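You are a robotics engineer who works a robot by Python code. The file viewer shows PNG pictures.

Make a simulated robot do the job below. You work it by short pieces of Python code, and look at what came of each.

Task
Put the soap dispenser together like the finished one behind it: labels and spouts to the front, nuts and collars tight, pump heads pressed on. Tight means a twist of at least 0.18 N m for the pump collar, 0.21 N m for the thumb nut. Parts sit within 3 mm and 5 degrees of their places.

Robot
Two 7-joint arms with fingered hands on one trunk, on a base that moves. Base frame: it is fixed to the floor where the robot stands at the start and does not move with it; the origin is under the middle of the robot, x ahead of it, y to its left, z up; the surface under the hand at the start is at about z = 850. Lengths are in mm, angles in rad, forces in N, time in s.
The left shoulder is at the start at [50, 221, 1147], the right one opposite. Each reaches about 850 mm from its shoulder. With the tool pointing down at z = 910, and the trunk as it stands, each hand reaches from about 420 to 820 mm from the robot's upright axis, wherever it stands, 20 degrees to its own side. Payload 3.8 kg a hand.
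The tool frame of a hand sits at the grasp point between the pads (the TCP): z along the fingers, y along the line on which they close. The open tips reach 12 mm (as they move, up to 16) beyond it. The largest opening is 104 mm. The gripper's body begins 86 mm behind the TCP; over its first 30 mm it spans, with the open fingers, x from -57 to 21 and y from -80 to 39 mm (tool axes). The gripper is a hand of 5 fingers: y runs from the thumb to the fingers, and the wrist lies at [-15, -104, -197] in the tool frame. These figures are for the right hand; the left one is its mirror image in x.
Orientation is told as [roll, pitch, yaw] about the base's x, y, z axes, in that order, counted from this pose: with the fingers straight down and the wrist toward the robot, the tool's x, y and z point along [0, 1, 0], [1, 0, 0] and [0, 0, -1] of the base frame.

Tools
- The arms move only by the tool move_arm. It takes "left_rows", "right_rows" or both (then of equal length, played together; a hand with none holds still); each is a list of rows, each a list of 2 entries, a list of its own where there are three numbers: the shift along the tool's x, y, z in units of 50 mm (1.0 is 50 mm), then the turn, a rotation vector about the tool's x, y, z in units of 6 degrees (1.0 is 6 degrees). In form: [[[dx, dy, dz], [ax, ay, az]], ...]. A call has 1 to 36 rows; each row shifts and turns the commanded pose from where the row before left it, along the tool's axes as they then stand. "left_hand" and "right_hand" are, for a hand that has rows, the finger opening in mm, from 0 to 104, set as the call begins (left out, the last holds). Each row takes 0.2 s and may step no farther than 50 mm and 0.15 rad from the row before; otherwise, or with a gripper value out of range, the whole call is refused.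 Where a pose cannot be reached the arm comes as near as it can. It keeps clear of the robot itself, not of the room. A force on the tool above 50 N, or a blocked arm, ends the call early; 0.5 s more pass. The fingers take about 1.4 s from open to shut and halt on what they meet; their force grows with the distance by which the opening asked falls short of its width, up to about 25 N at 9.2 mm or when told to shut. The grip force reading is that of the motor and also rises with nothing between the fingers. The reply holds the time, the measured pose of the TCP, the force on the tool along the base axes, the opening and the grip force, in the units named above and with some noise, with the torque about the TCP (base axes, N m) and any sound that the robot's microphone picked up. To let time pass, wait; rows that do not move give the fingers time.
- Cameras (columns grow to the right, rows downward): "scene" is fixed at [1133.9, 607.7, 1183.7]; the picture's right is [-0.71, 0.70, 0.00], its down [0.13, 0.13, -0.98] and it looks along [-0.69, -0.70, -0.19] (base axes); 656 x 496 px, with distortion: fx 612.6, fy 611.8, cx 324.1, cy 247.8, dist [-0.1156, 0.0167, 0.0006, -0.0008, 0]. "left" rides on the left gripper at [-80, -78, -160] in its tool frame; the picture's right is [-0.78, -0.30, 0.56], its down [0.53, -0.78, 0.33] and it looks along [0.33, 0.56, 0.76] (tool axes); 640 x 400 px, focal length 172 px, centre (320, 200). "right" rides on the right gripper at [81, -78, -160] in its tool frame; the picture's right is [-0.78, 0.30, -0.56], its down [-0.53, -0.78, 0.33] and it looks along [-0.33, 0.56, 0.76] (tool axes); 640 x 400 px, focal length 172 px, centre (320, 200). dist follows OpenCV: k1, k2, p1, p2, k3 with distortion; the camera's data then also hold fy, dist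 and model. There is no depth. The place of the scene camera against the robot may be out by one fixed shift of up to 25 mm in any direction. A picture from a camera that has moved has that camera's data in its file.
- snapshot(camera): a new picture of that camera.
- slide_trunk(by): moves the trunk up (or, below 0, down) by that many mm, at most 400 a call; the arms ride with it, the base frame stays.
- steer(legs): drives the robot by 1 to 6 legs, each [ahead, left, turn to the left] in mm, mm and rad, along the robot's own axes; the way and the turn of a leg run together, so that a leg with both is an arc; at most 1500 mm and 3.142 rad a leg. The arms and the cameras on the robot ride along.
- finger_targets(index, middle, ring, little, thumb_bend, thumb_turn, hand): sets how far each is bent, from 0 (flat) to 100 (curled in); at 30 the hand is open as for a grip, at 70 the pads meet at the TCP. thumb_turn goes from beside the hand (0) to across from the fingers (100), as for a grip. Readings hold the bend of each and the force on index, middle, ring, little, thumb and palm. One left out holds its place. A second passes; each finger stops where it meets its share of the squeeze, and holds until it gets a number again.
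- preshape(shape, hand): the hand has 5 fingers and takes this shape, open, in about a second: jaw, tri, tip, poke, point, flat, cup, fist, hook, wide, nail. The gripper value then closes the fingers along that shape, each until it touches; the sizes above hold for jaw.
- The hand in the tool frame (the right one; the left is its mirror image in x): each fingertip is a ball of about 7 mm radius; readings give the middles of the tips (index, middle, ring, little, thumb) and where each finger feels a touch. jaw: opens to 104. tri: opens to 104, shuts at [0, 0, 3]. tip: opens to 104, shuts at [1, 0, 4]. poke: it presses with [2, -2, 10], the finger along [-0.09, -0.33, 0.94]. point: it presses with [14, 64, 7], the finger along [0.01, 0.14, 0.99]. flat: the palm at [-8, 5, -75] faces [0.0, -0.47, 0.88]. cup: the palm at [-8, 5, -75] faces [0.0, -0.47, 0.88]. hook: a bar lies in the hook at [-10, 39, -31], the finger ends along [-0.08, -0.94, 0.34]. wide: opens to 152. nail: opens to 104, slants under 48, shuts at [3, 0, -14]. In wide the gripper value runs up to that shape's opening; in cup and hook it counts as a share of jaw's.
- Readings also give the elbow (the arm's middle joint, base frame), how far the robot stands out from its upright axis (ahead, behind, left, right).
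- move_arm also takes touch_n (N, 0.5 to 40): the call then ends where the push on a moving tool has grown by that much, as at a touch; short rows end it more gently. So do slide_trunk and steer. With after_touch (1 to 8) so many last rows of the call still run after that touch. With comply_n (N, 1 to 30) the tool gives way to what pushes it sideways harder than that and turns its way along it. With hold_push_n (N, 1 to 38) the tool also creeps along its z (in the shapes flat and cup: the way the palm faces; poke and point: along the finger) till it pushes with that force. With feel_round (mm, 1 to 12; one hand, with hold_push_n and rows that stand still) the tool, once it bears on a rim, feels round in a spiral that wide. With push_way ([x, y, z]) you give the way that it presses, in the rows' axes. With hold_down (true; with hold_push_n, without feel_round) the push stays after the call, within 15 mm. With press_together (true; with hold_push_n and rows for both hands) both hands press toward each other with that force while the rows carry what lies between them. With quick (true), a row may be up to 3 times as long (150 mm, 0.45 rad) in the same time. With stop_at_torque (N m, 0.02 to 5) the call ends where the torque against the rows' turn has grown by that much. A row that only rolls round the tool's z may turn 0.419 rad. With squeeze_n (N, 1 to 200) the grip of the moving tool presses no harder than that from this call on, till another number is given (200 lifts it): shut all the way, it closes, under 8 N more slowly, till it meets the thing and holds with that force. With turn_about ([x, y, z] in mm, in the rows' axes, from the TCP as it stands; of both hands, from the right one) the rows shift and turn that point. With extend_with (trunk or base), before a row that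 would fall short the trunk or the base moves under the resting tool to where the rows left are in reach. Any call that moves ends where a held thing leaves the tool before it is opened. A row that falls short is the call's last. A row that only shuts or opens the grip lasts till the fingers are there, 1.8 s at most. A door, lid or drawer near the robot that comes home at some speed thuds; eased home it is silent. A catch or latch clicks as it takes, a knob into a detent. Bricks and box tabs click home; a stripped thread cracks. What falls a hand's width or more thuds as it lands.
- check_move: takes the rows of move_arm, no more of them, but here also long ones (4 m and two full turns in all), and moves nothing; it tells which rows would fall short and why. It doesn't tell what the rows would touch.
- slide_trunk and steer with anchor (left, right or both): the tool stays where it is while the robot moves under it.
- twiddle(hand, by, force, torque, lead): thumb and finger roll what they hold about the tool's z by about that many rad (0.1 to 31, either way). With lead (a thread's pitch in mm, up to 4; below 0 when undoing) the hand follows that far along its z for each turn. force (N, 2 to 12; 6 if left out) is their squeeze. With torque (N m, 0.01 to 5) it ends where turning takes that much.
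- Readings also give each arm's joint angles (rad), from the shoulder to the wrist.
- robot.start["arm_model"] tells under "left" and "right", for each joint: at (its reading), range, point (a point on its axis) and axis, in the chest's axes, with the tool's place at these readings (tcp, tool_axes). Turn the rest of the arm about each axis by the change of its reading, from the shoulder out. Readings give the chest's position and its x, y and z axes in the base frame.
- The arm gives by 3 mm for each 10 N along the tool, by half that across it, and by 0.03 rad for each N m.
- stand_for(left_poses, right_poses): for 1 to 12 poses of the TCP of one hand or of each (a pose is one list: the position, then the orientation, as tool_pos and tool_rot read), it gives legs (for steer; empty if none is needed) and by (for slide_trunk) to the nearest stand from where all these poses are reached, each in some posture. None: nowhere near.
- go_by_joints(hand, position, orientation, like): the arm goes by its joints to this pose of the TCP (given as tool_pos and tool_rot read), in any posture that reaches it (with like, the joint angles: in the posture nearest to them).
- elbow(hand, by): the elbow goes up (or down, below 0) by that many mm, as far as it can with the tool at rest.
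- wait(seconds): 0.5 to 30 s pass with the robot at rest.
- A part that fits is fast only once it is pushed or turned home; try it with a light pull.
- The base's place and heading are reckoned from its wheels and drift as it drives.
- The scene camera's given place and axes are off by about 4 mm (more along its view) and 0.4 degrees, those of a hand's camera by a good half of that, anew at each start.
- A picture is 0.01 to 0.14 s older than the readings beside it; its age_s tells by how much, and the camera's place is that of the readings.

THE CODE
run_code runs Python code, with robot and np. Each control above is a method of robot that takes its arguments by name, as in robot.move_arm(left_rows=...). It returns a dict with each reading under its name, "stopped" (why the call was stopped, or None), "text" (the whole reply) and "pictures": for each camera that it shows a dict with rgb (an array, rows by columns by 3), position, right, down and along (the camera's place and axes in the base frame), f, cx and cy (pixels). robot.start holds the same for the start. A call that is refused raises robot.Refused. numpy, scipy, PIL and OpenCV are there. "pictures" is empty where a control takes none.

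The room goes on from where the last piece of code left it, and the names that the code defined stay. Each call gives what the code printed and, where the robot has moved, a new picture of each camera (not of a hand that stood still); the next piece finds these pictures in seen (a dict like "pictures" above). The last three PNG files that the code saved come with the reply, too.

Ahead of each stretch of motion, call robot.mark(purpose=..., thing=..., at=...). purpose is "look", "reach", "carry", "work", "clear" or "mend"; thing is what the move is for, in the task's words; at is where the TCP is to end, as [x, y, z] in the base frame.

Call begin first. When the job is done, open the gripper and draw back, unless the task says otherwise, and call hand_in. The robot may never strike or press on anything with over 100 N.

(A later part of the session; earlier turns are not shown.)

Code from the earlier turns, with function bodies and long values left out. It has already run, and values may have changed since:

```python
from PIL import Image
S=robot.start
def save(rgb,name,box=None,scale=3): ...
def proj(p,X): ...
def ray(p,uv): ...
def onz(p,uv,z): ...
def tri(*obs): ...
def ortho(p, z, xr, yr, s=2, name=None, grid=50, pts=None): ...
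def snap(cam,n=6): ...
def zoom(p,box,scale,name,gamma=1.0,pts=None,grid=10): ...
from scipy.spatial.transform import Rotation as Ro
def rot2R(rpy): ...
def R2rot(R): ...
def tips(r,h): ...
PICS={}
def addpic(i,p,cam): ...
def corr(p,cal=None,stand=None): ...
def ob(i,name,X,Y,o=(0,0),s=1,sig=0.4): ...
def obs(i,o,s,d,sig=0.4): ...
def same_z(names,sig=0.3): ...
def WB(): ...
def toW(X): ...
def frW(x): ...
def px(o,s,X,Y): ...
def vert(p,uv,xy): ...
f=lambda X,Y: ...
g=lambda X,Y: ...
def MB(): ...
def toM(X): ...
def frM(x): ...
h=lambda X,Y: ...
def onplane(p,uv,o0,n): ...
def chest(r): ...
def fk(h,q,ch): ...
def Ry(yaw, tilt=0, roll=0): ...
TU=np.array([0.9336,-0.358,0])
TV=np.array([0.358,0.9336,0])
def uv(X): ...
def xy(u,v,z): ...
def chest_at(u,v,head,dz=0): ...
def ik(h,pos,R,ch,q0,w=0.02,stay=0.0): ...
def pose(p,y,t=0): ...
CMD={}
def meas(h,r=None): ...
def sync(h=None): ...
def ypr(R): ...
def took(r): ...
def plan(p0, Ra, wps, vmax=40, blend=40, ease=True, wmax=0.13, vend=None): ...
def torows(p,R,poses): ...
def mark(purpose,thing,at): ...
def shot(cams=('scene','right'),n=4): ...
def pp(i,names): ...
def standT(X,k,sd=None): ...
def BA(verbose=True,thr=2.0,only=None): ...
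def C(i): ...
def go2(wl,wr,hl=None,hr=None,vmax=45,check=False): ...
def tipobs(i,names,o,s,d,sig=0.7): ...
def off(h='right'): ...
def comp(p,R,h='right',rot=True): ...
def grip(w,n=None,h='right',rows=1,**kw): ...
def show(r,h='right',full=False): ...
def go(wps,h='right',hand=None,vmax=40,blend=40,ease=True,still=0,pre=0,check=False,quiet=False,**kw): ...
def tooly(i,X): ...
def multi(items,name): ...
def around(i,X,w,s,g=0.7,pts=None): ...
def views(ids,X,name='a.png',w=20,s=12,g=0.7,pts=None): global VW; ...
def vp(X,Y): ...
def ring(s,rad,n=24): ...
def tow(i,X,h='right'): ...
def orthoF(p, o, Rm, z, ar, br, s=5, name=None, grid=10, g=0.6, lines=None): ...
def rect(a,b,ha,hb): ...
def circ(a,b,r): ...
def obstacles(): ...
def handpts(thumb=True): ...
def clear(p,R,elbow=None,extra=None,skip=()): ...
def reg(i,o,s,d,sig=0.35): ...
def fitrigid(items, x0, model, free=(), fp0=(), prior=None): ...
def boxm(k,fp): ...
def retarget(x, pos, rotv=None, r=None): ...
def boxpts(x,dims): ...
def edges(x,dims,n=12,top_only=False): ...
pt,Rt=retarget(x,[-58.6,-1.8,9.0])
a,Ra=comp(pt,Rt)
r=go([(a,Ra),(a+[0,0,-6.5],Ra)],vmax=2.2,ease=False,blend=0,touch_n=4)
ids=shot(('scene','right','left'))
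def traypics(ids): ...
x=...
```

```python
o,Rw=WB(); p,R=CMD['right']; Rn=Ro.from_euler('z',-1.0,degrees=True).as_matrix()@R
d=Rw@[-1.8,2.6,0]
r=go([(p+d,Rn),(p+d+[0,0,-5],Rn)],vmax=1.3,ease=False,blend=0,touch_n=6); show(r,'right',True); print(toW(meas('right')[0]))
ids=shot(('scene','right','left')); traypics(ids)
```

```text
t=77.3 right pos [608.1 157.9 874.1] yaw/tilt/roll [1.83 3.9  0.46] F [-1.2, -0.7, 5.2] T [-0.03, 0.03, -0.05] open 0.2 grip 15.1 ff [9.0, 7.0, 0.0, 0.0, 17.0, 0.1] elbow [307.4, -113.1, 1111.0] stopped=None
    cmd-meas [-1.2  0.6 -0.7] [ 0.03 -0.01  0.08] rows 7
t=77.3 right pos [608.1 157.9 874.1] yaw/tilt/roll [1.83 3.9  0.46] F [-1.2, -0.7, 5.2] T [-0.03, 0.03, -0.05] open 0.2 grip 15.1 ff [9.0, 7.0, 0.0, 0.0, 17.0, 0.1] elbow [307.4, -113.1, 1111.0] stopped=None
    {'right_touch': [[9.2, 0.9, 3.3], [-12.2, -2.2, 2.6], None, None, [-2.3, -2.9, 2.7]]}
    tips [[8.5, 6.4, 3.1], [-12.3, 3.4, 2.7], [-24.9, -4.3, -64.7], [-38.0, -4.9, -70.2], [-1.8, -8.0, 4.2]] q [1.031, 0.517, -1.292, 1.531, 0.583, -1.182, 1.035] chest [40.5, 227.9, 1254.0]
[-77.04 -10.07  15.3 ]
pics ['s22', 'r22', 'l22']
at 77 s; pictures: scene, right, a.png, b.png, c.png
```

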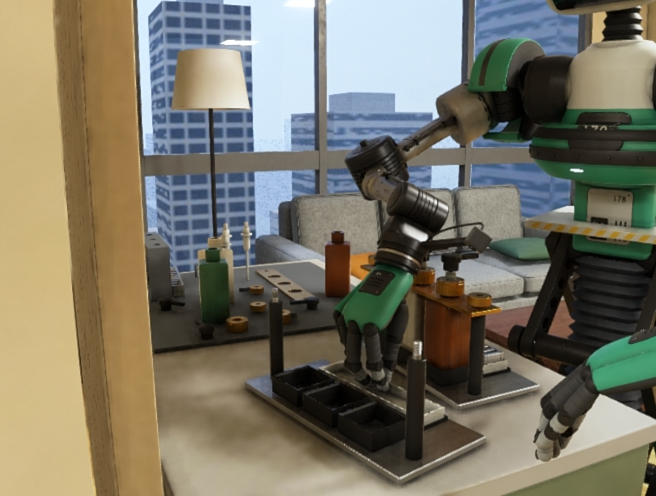

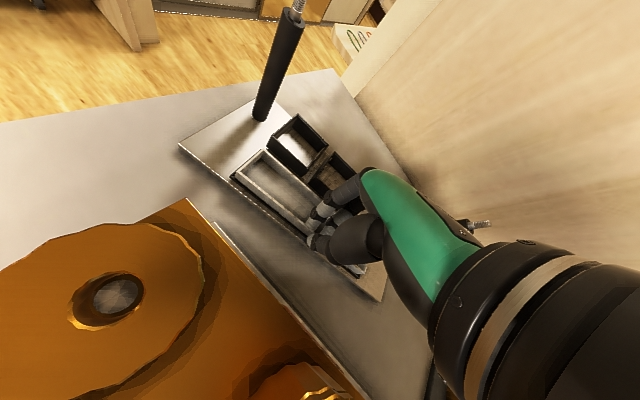

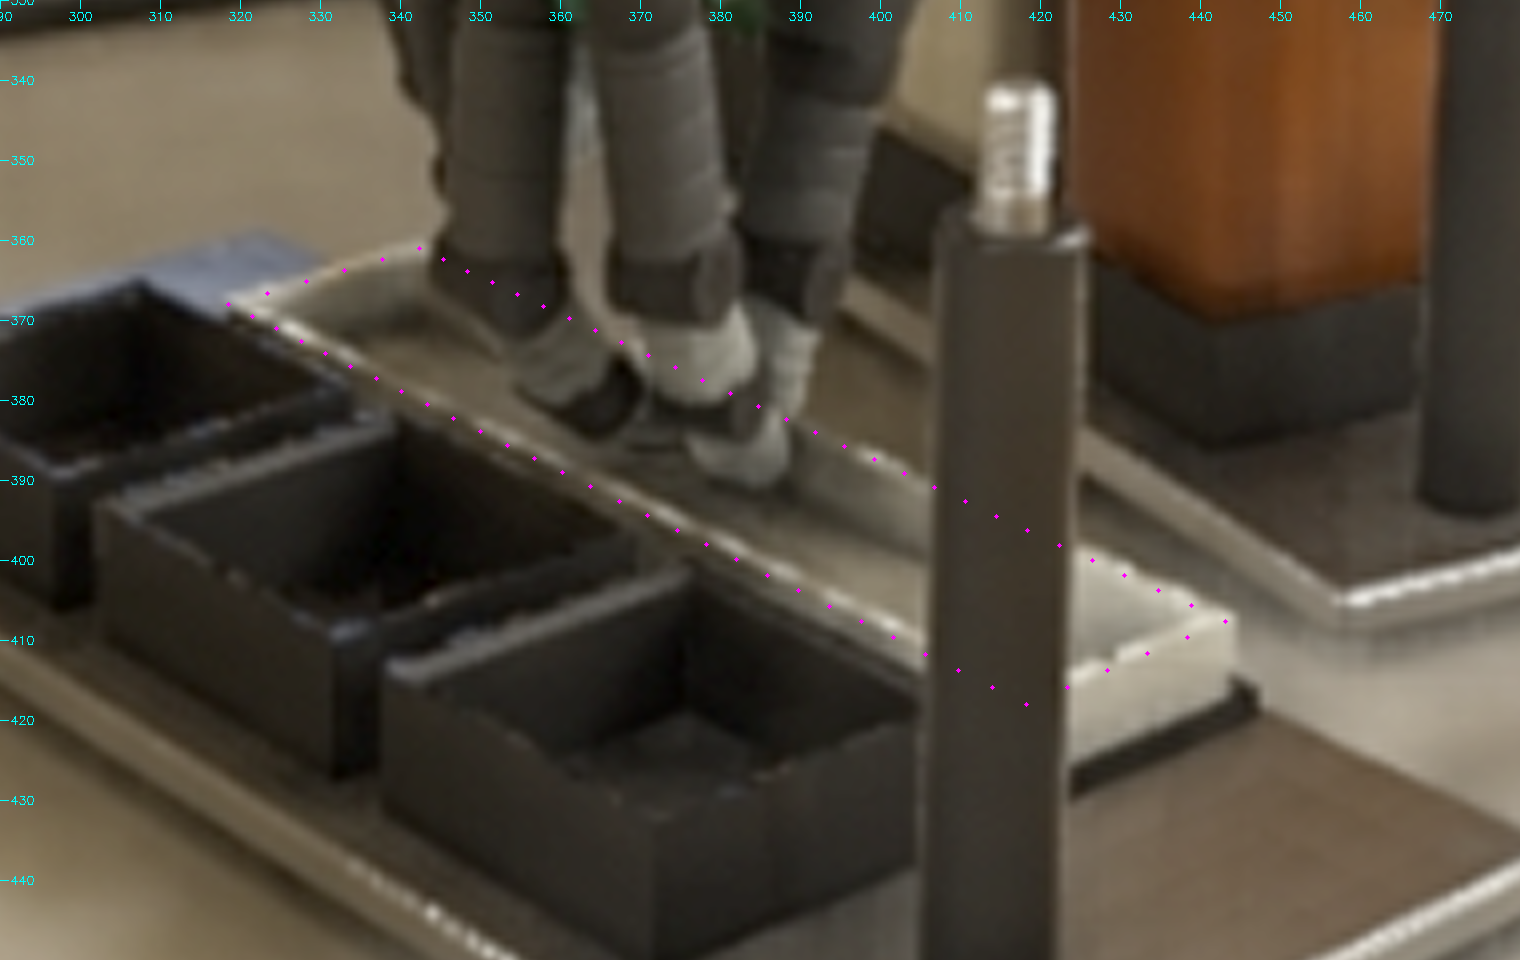

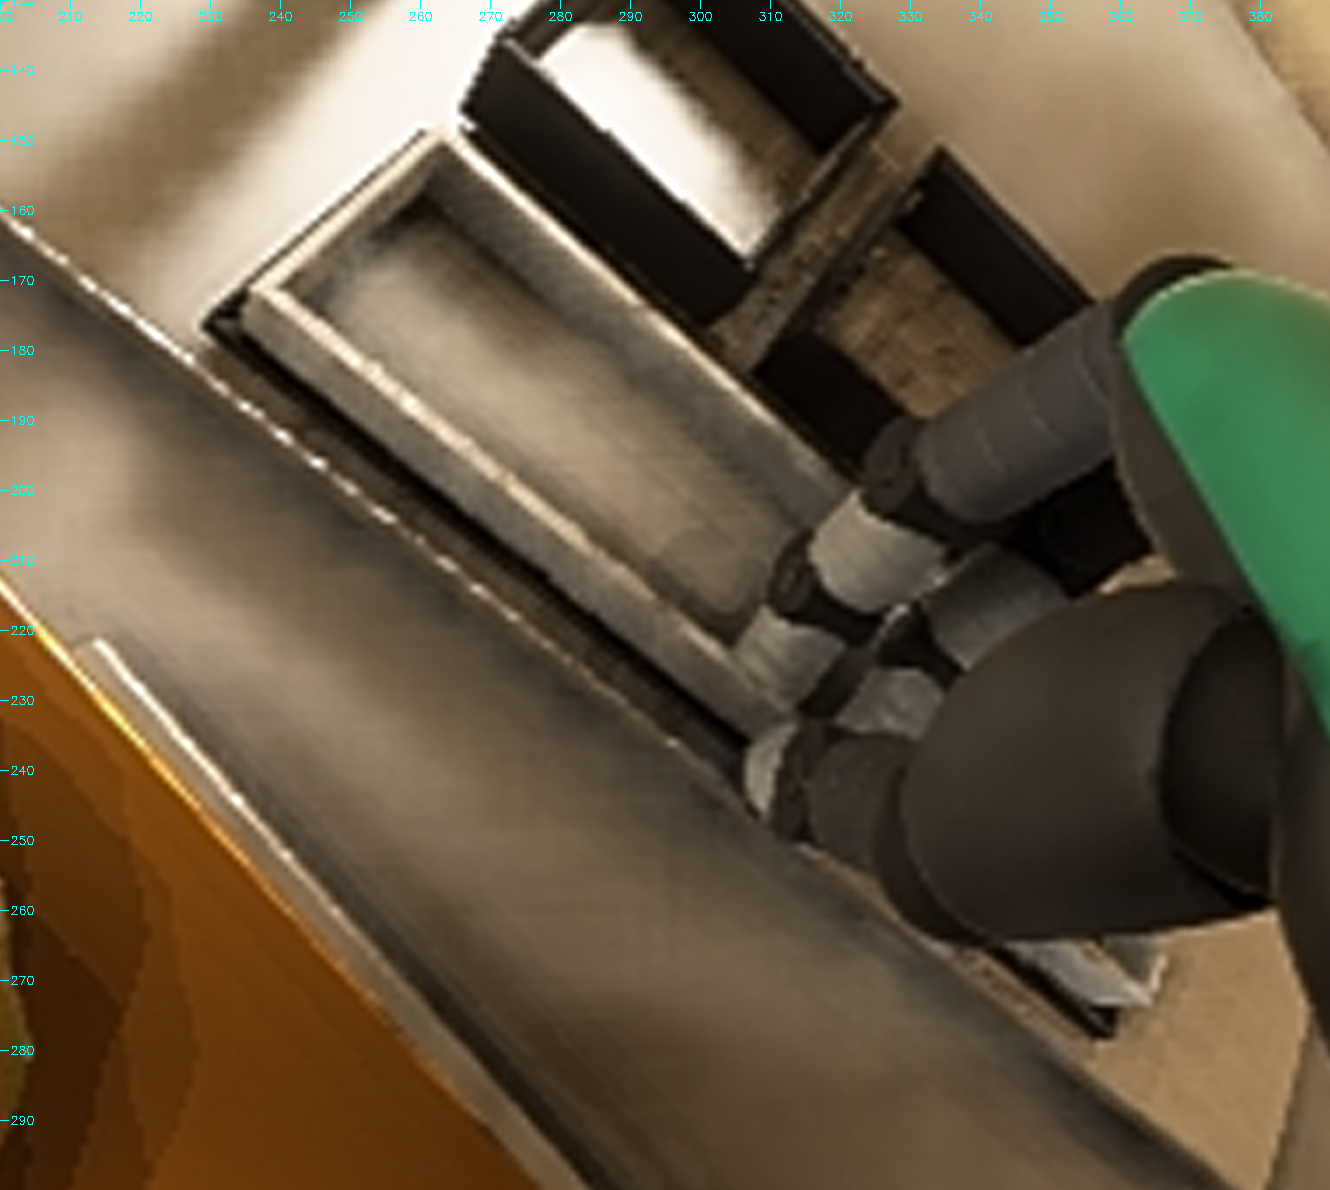

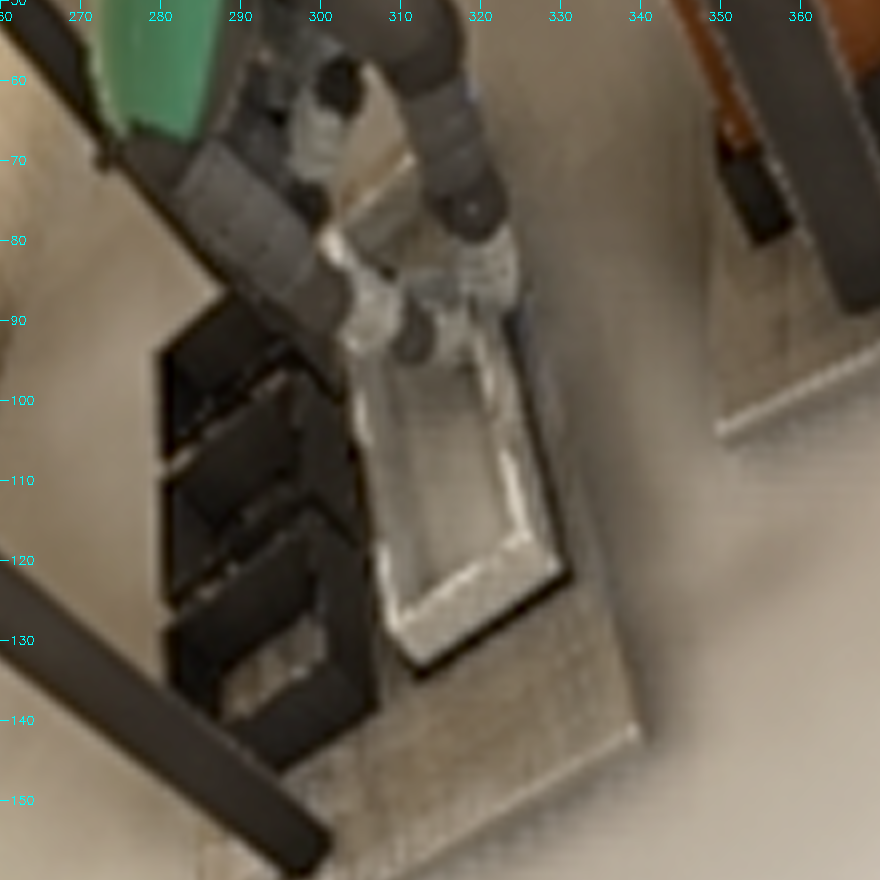

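```python
def toolview(i,x,name=None,s=5,h='right',r=None,yr=(-120,100),zr=(-200,30)):
    p,R=meas(h,r or PICS[i]['r'])
    Rm=np.array([-R[:,2],R[:,1],R[:,0]]).T   # a=up(-z), b=y, third=x
    return orthoF(C(i),p,Rm,x,(-zr[1],-zr[0]),yr,s,name,grid=10,g=0.6)
PICS['s0']['r']=S
a=toolview('s0',-10.5,s=3.5); b=toolview('s2',-9,s=3.5)
Image.fromarray(np.hstack([a,b])).save('a.png')
toolview('l13',8.5,'b.png',s=4,r=PICS['r13']['r'])
views(['r14','r15','r7'],[455.7,-470.9,870],'c.png',w=30,s=8,pts=[[455.7,-470.9,858.7+z] for z in (0,10,20,30)]+[[434.3,-526.7,858.7+z] for z in (0,10,20,30)])
```

```text
at 77 s; pictures: a.png, b.png, c.png
```

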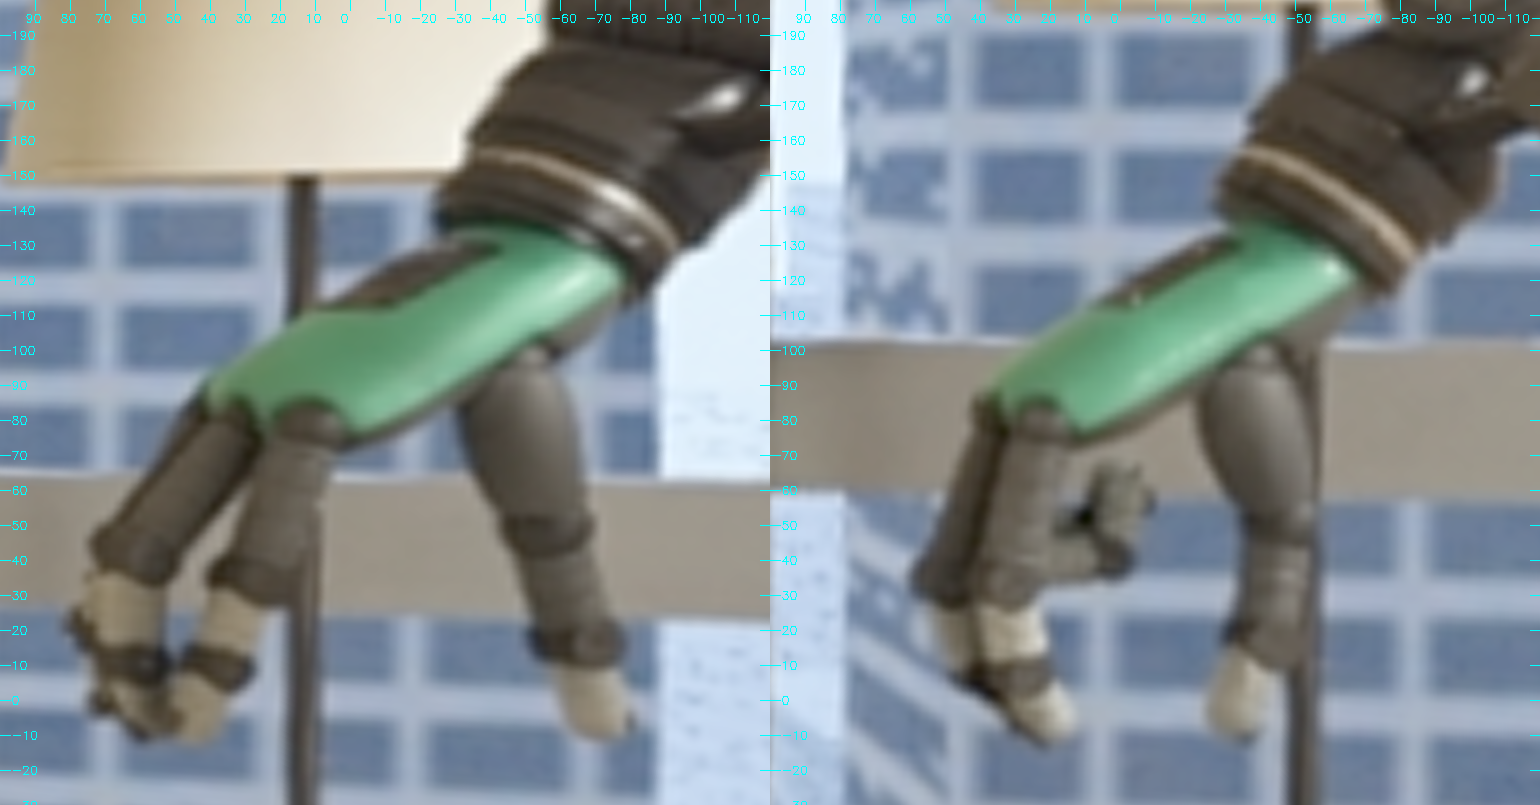

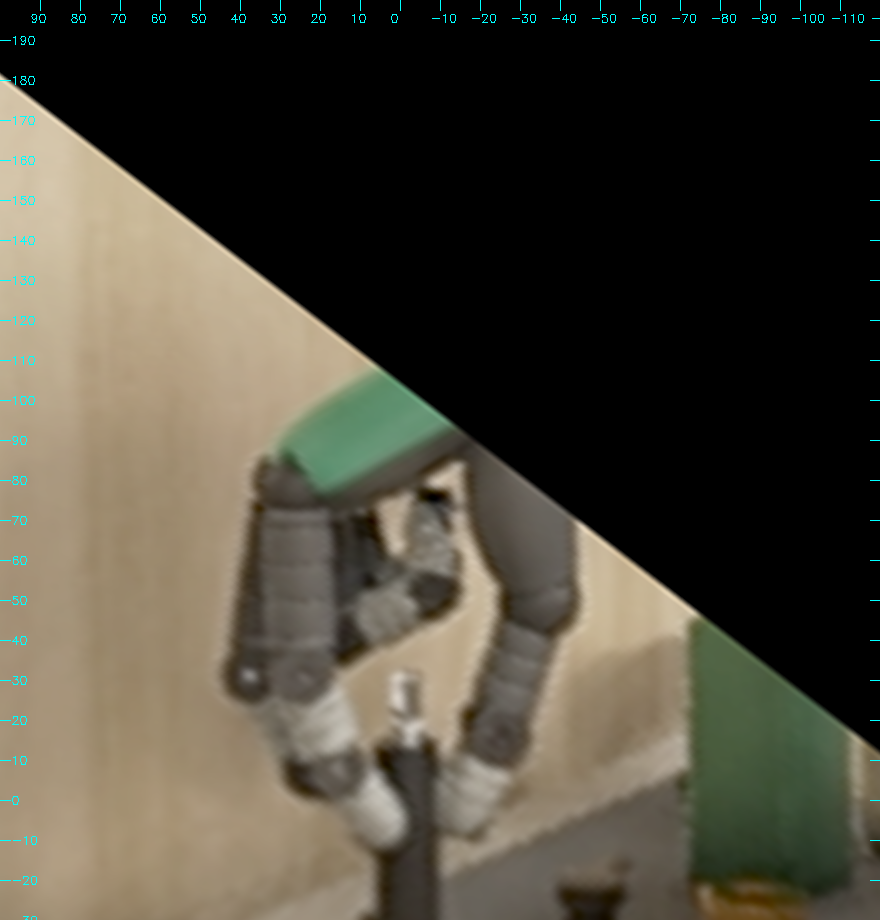

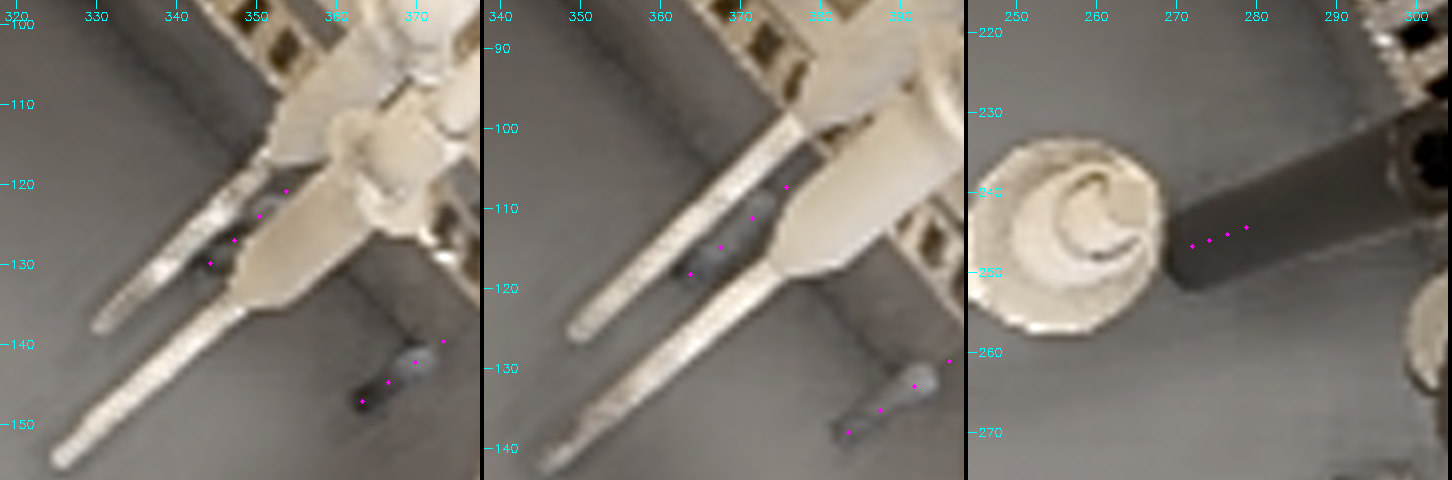

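```python
mark('clear','drip tray',[620,150,1040])
r=grip(13)
R=Ry(-21,-4); tgt=xy(598,-310,898)
mark('reach','grate',xy(623,-310,882))
p,Rc=CMD['right']
wp=[(p+[14,-2,175],Rc),(np.r_[tgt[:2],1045],R)]
wp2=[(tgt,R)]
poses=go(wp+wp2,vmax=45,blend=[60,10],check=True)
print([ (q.round(0).tolist(),clear(q,Q)) for q,Q in poses[:4]+poses[-4:]])
print(clear(xy(623,-310,882),R))
r=go(wp,vmax=45,blend=[60])
r=go(wp2,vmax=25,hand=104); show(r,'right',True); print(uv(meas('right')[0]),[uv(t) for t in tips(r,'right')])
ids=shot(('scene','right'))
zoom(C(ids[1]),(200,110,400,310),6,'a.png',0.7,pts=pp(ids[1],['grate1','grate2','grate3','grate4','rackFL','rack1','rack2','pump2']))
zoom(C(ids[0]),(140,170,280,310),8,'b.png',0.6);
```

```text
t=79.7 right pos [607.3 158.2 875.3] yaw/tilt/roll [2.06 3.78 0.4 ] F [-0.7, -0.6, 2.0] T [0.02, -0.07, 0.01] open 15.7 grip 0.0 ff [1.9, 1.0, 0.1, 0.1, 0.1, 0.1] elbow [309.0, -116.4, 1109.0] stopped=None
    {'right_mean force': [-0.18, -0.25, 1.37], 'right_touch': [[5.6, 18.2, 12.1], [-9.2, 34.6, -1.8], None, None, None]}
    tips [[8.4, 16.7, 3.5], [-8.8, 12.9, 3.3], [-24.3, -8.0, -57.6], [-35.6, -8.7, -62.8], [0.6, -15.1, 3.0]] q [1.033, 0.517, -1.292, 1.532, 0.585, -1.183, 1.033] chest [40.5, 228.0, 1254.0]
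24 every row is in reach
[([608.0, 158.0, 891.0], {'mhead': 24, 'mplate': 26, 'mcollar': 30, 'mspout': 47}), ([611.0, 158.0, 927.0], {'mplate': 31, 'mcollar': 34, 'mhead': 40, 'mspout': 65}), ([615.0, 157.0, 971.0], {'mhead': 45, 'mcollar': 48, 'mplate': 58, 'mspout': 73}), ([617.0, 153.0, 1015.0], {'mhead': 63, 'mcollar': 80, 'mspout': 88, 'mplate': 97}), ([447.0, -504.0, 978.0], {'pump2': 42, 'pump3': 56, 'rack': 103, 'pump1': 127}), ([447.0, -504.0, 938.0], {'pump2': 28, 'pump3': 43, 'rack': 70, 'pump1': 113}), ([447.0, -504.0, 911.0], {'pump2': 27, 'pump3': 40, 'rack': 53, 'pump1': 92}), ([447.0, -504.0, 898.0], {'pump2': 27, 'pump3': 38, 'rack': 47, 'pump1': 82})]
{'rack': 19, 'pump2': 28, 'pump3': 45, 'pump1': 58}
t=84.3 right pos [ 447.3 -505.  1044.8] yaw/tilt/roll [-20.91  -4.01   0.11] F [0.1, 0.3, -0.1] T [-0.02, 0.0, 0.0] open 13.6 grip 0.0 ff [0.0, 0.0, 0.0, 0.0, 0.0, 0.0] elbow [65.8, -287.5, 1272.9] stopped=None
    cmd-meas [0.  1.5 0.2] [-0.1   0.05 -0.1 ] rows 21
t=86.4 right pos [ 447.3 -504.5  898. ] yaw/tilt/roll [-20.97  -4.07   0.  ] F [0.5, -0.3, -1.2] T [0.02, 0.03, 0.0] open 97.4 grip 0.1 ff [0.0, 0.1, 0.0, 0.0, 0.0, 0.1] elbow [107.5, -288.6, 1232.5] stopped=None
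    cmd-meas [0. 1. 0.] [ 0.02  0.06 -0.03] rows 8
t=86.4 right pos [ 447.3 -504.5  898. ] yaw/tilt/roll [-20.97  -4.07   0.  ] F [0.5, -0.3, -1.2] T [0.02, 0.03, 0.0] open 97.4 grip 0.1 ff [0.0, 0.1, 0.0, 0.0, 0.0, 0.1] elbow [107.5, -288.6, 1232.5] stopped=None
    tips [[8.6, 58.3, 2.4], [-7.7, 59.3, 3.9], [-25.3, -7.0, -55.7], [-35.2, -8.0, -62.4], [-0.7, -59.8, 1.0]] q [0.864, 1.559, -1.384, 1.03, 2.281, -0.412, -0.553] chest [41.3, 228.5, 1251.7]
[ 598.21 -310.87  898.  ] [array([ 656.53, -302.26,  899.74]), array([ 657.63, -318.56,  898.32]), array([ 587.28, -336.17,  953.06]), array([ 585.81, -346.07,  959.68]), array([ 538.64, -311.58,  892.76])]
pics ['s23', 'r23']
at 87 s; pictures: scene, right, a.png, b.png
```

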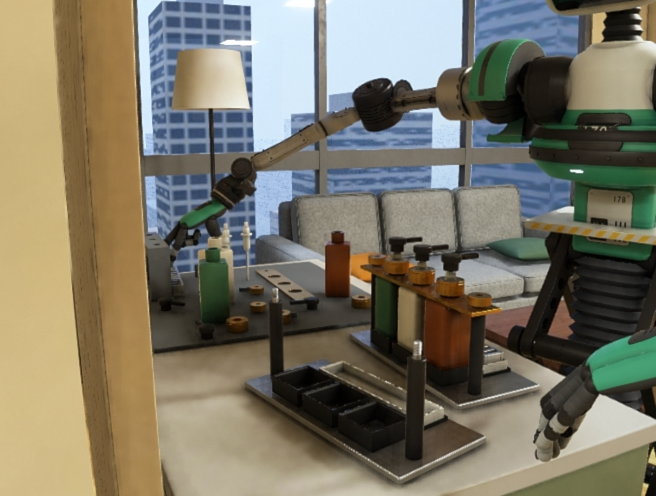

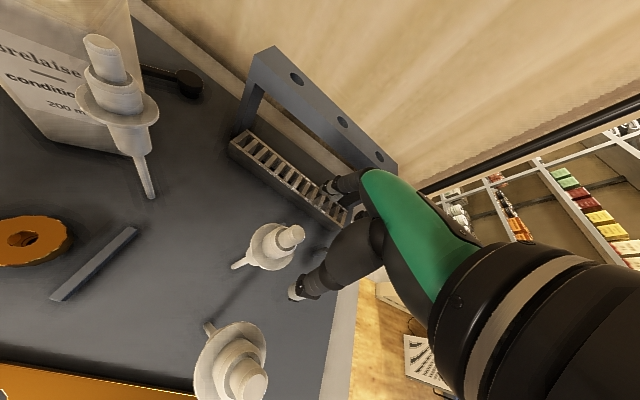

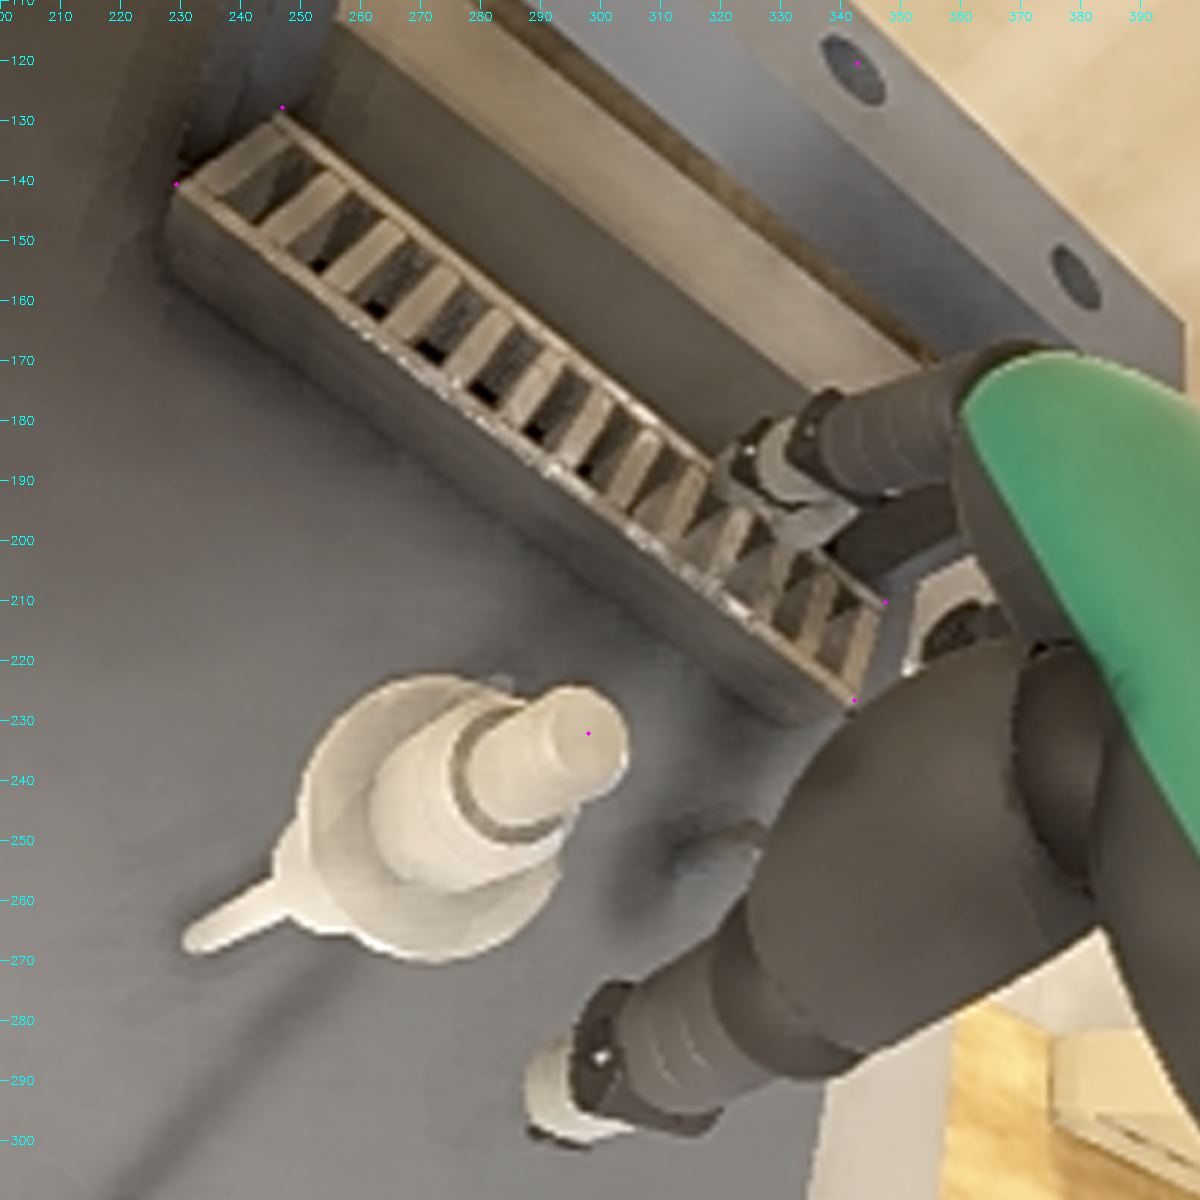

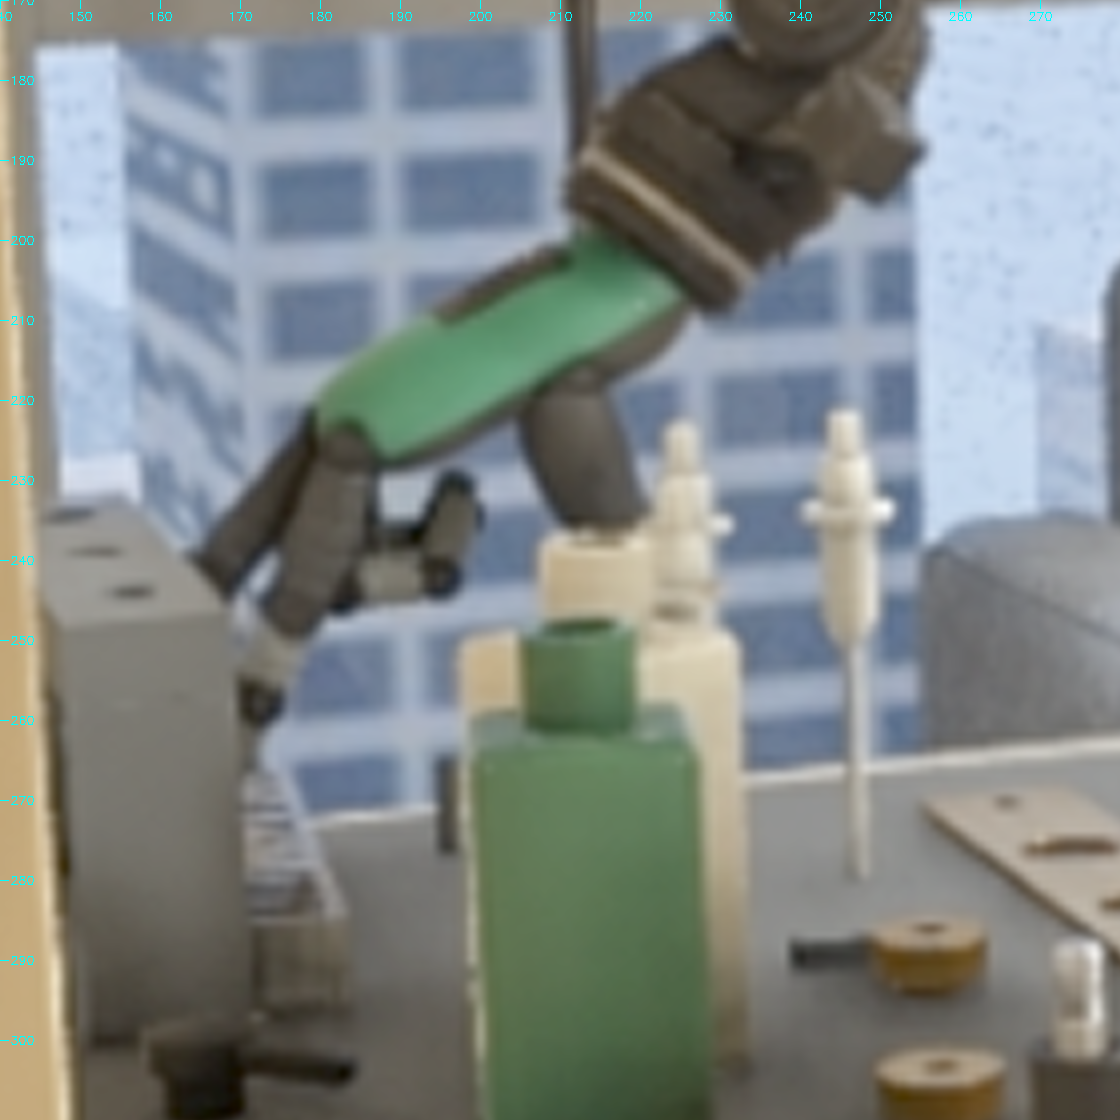

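```python
mark('work','grate (draw it out from under the rack)',xy(557,-313,887))
p,R=CMD['right']
r=go([(p+[0,0,-16],R)],vmax=2.5,ease=False,touch_n=2.0); show(r,'right',True); print([uv(t) for t in tips(r,'right')])
p,R=CMD['right']; Rn=Ry(-16,-4)
piv=np.array([0,58.5,3]); tipn=p+R@piv-41*TU
r=go([(tipn-Rn@piv,Rn)],vmax=5,ease=False,hold_push_n=2.5); show(r,'right',True); print([uv(t) for t in tips(r,'right')])
ids=shot(('scene','right'))
TF=np.array([TU,TV,[0,0,1]]).T
orthoF(C(ids[1]),np.zeros(3),TF,881.5,(570,700),(-380,-160),6,'a.png',g=0.7,lines=[circ(594,-276.6,3.5),circ(594,-336.2,3.5)]);
```

```text
t=89.3 right pos [ 447.8 -504.2  888.7] yaw/tilt/roll [-20.86  -4.13  -0.17] F [-0.3, -0.2, 0.7] T [0.0, -0.05, 0.01] open 97.4 grip 0.0 ff [0.0, 0.3, 0.1, 0.1, 0.0, 0.0] elbow [110.9, -283.3, 1228.6] stopped=stopped in row 6 (right hand): the force on the tool changed by as much as was asked; the commanded pose now lies on the row's line, as far along as the tool got
    cmd-meas [-0.5  0.7  0. ] [ 0.2   0.06 -0.13] rows 7
t=89.3 right pos [ 447.8 -504.2  888.7] yaw/tilt/roll [-20.86  -4.13  -0.17] F [-0.3, -0.2, 0.7] T [0.0, -0.05, 0.01] open 97.4 grip 0.0 ff [0.0, 0.3, 0.1, 0.1, 0.0, 0.0] elbow [110.9, -283.3, 1228.6] stopped=stopped in row 6 (right hand): the force on the tool changed by as much as was asked; the commanded pose now lies on the row's line, as far along as the tool got
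    {'right_touch': [None, [-5.1, 61.5, 12.7], None, None, None]}
    tips [[8.6, 58.3, 2.4], [-9.8, 58.8, 4.3], [-25.3, -7.0, -55.7], [-35.2, -8.0, -62.4], [-0.7, -59.8, 1.0]] q [0.846, 1.545, -1.389, 1.019, 2.323, -0.394, -0.588] chest [41.2, 228.7, 1251.7]
[array([ 656.87, -301.69,  890.47]), array([ 657.54, -320.09,  888.67]), array([ 587.63, -335.56,  943.83]), array([ 586.17, -345.44,  950.47]), array([ 539.  , -311.24,  883.4 ])]
t=91.5 right pos [ 410.  -493.9  884.2] yaw/tilt/roll [-16.1   -4.01   0.06] F [0.0, -0.7, -0.8] T [0.01, -0.02, 0.0] open 97.4 grip 0.1 ff [0.0, 0.0, 0.1, 0.1, 0.1, 0.1] elbow [86.6, -286.6, 1248.6] stopped=None
    cmd-meas [0. 0. 0.] [0. 0. 0.] rows 9
t=91.5 right pos [ 410.  -493.9  884.2] yaw/tilt/roll [-16.1   -4.01   0.06] F [0.0, -0.7, -0.8] T [0.01, -0.02, 0.0] open 97.4 grip 0.1 ff [0.0, 0.0, 0.1, 0.1, 0.1, 0.1] elbow [86.6, -286.6, 1248.6] stopped=None
    tips [[8.6, 58.3, 2.4], [-9.8, 58.8, 4.3], [-25.3, -7.0, -55.7], [-35.2, -8.0, -62.4], [-0.7, -59.8, 1.0]] q [0.813, 1.653, -1.473, 1.133, 2.677, -0.372, -0.942] chest [41.2, 228.5, 1251.7]
[array([ 616.97, -300.79,  885.89]), array([ 619.16, -319.07,  884.01]), array([ 550.91, -340.51,  939.25]), array([ 550.3 , -350.51,  945.85]), array([ 500.29, -320.09,  879.02])]
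pics ['s24', 'r24']
at 92 s; pictures: scene, right, a.png
```

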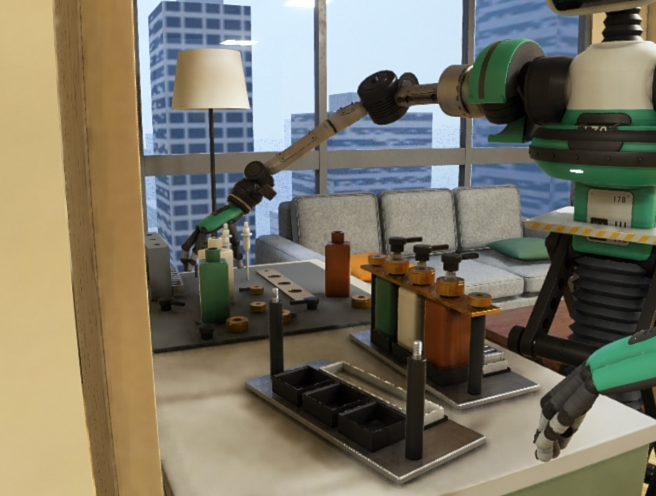

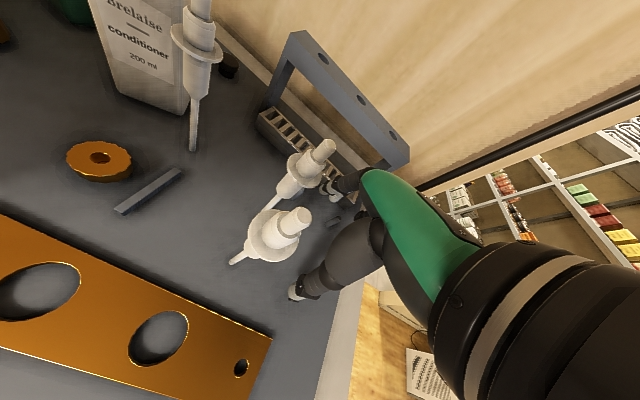

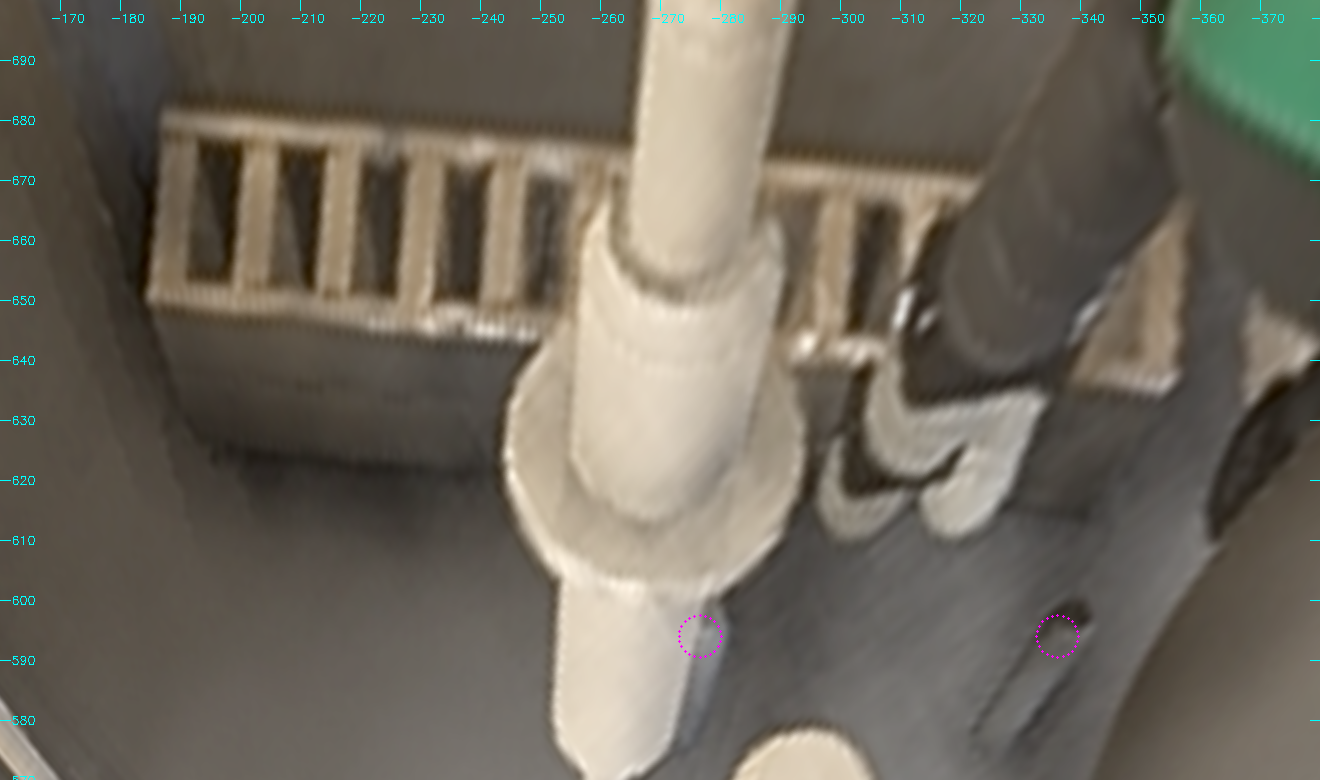

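```python
mark('mend','grate (draw it out from under the rack)',xy(626,-304,876))
R=Ry(-13,-3)
p,_=CMD['right']
r=go([(p+[3,-1,13],None),(xy(590,-306,899),R)],vmax=15,blend=10)
r=took(robot.finger_targets(middle=92,hand='right')); show(r,'right',True); print([uv(t) for t in tips(r,'right')])
r=go([(xy(626,-304,896),R),(xy(626,-304,875.5),R)],vmax=5,ease=False,blend=5,touch_n=3); show(r,'right',True); print([uv(t) for t in tips(r,'right')])
ids=shot(('scene','right'))
orthoF(C(ids[1]),np.zeros(3),TF,881.5,(570,700),(-380,-160),6,'a.png',g=0.7,lines=[circ(594,-276.6,3.5),circ(594,-336.2,3.5)]);
```

```text
t=93.9 right pos [ 440.  -496.5  899.7] yaw/tilt/roll [-13.12  -3.04  -0.06] F [-0.1, 0.6, 0.2] T [-0.01, 0.02, 0.02] open 97.4 grip 0.0 ff [0.0, 0.1, 0.0, 0.0, 0.1, 0.0] elbow [106.8, -285.2, 1234.0] stopped=None
    cmd-meas [ 1.3 -0.4 -0.7] [0.06 0.02 0.12] rows 5
t=95.2 right pos [ 439.6 -496.6  899.9] yaw/tilt/roll [-13.18  -3.04  -0.11] F [0.4, 0.3, -0.2] T [-0.01, 0.01, 0.02] open 103.3 grip 0.1 ff [0.0, 0.0, 0.1, 0.1, 0.1, 0.0] elbow [103.2, -283.7, 1234.0] stopped=None
    {'right_mean force': [-0.06, 0.01, 0.02]}
    tips [[8.6, 58.3, 2.4], [-11.6, 24.9, 2.3], [-25.3, -7.0, -55.7], [-35.2, -8.0, -62.4], [-0.7, -59.8, 1.0]] q [0.834, 1.569, -1.361, 1.009, 2.466, -0.501, -0.831] chest [41.3, 228.5, 1251.7]
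[array([ 644.83, -289.81,  900.57]), array([ 614.52, -314.35,  898.95]), array([ 581.76, -332.55,  955.2 ]), array([ 581.76, -342.53,  961.86]), array([ 529.18, -315.04,  895.73])]
t=98.1 right pos [ 474.2 -508.3  875.1] yaw/tilt/roll [-13.24  -3.21  -0.11] F [1.1, -0.6, 0.6] T [0.01, -0.02, -0.02] open 104.4 grip 0.4 ff [1.1, 0.1, 0.0, 0.1, 0.0, 0.1] elbow [151.2, -268.5, 1191.3] stopped=None
    cmd-meas [1.4 0.4 0.4] [0.16 0.18 0.24] rows 11
t=98.1 right pos [ 474.2 -508.3  875.1] yaw/tilt/roll [-13.24  -3.21  -0.11] F [1.1, -0.6, 0.6] T [0.01, -0.02, -0.02] open 104.4 grip 0.4 ff [1.1, 0.1, 0.0, 0.1, 0.0, 0.1] elbow [151.2, -268.5, 1191.3] stopped=None
    {'right_touch': [[9.9, 51.3, -4.2], None, None, None, None]}
    tips [[8.4, 60.4, 1.8], [-9.9, -13.9, -41.7], [-25.3, -7.0, -55.7], [-35.2, -8.0, -62.4], [-0.7, -59.8, 1.0]] q [0.855, 1.34, -1.286, 0.684, 2.428, -0.604, -0.904] chest [41.3, 228.6, 1251.7]
[array([ 683.4 , -288.33,  876.67]), array([ 609.94, -316.7 ,  915.98]), array([ 618.06, -331.1 ,  930.37]), array([ 618.03, -341.08,  937.02]), array([ 565.68, -313.52,  870.76])]
pics ['s25', 'r25']
at 98 s; pictures: scene, right, a.png
```

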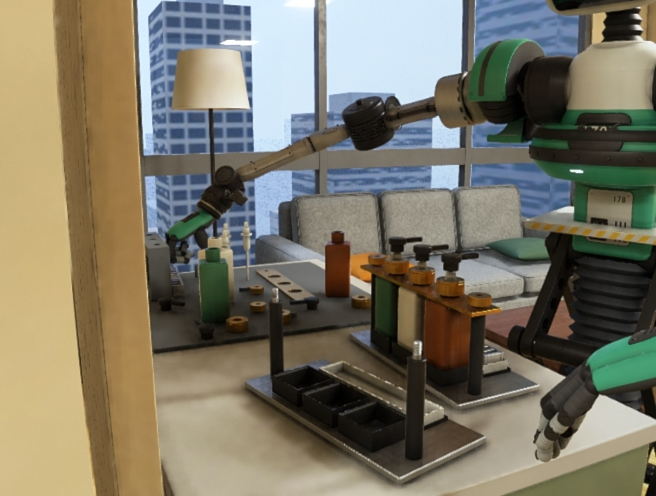

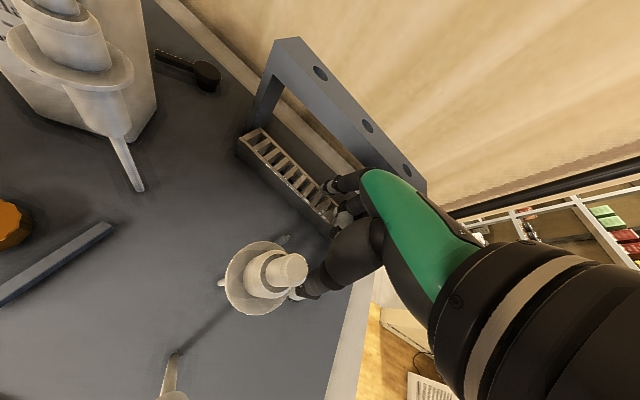

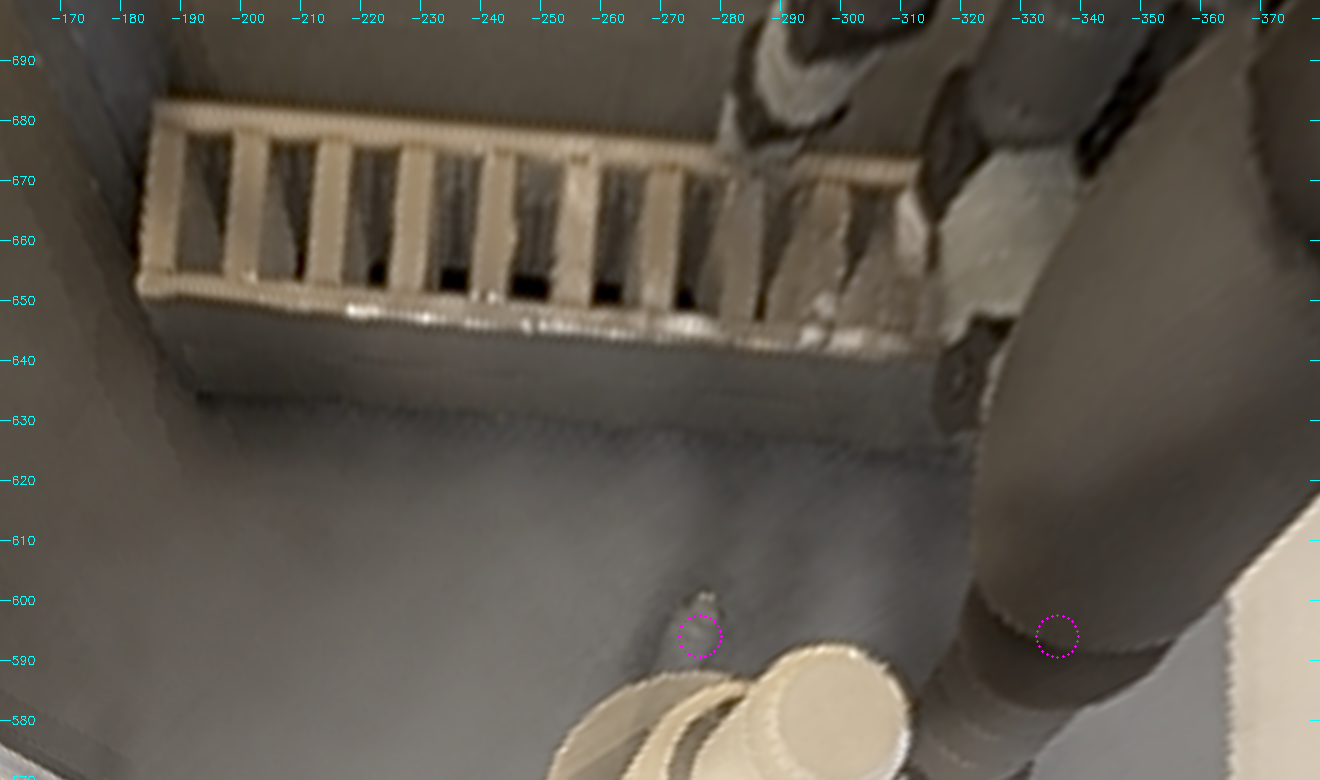

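```python
mark('work','grate (draw it out from under the rack)',xy(583,-305,875))
p,R=CMD['right']
r=go([(p-43*TU-1*TV-[0,0,1],R)],vmax=4,ease=False,touch_n=4); show(r,'right',True); print([uv(t) for t in tips(r,'right')])
ids=shot(('scene','right'))
orthoF(C(ids[1]),np.zeros(3),TF,882,(570,700),(-380,-160),6,'a.png',g=0.7,lines=[circ(594,-276.6,3.5),circ(594,-336.2,3.5)]);
```

```text
t=100.6 right pos [ 433.9 -492.7  874.2] yaw/tilt/roll [-13.24  -3.21  -0.11] F [2.9, -0.3, 1.2] T [-0.05, -0.02, 0.0] open 105.7 grip 0.9 ff [2.0, 0.1, 0.0, 0.1, 0.0, 0.0] elbow [107.3, -285.0, 1226.6] stopped=None
    cmd-meas [ 1.2 -0.8  0.3] [0.16 0.18 0.24] rows 11
t=100.6 right pos [ 433.9 -492.7  874.2] yaw/tilt/roll [-13.24  -3.21  -0.11] F [2.9, -0.3, 1.2] T [-0.05, -0.02, 0.0] open 105.7 grip 0.9 ff [2.0, 0.1, 0.0, 0.1, 0.0, 0.0] elbow [107.3, -285.0, 1226.6] stopped=None
    {'right_touch': [[10.1, 51.7, -4.8], None, None, None, None]}
    tips [[8.9, 61.4, 1.7], [-10.6, -13.6, -43.0], [-25.3, -7.0, -55.7], [-35.2, -8.0, -62.4], [-0.7, -59.8, 1.0]] q [0.709, 1.541, -1.307, 0.991, 2.59, -0.456, -0.935] chest [41.5, 228.7, 1251.7]
[array([ 641.11, -287.56,  875.92]), array([ 567.05, -317.22,  916.39]), array([ 574.85, -330.97,  929.47]), array([ 574.82, -340.95,  936.12]), array([ 522.47, -313.38,  869.86])]
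pics ['s26', 'r26']
at 101 s; pictures: scene, right, a.png
```

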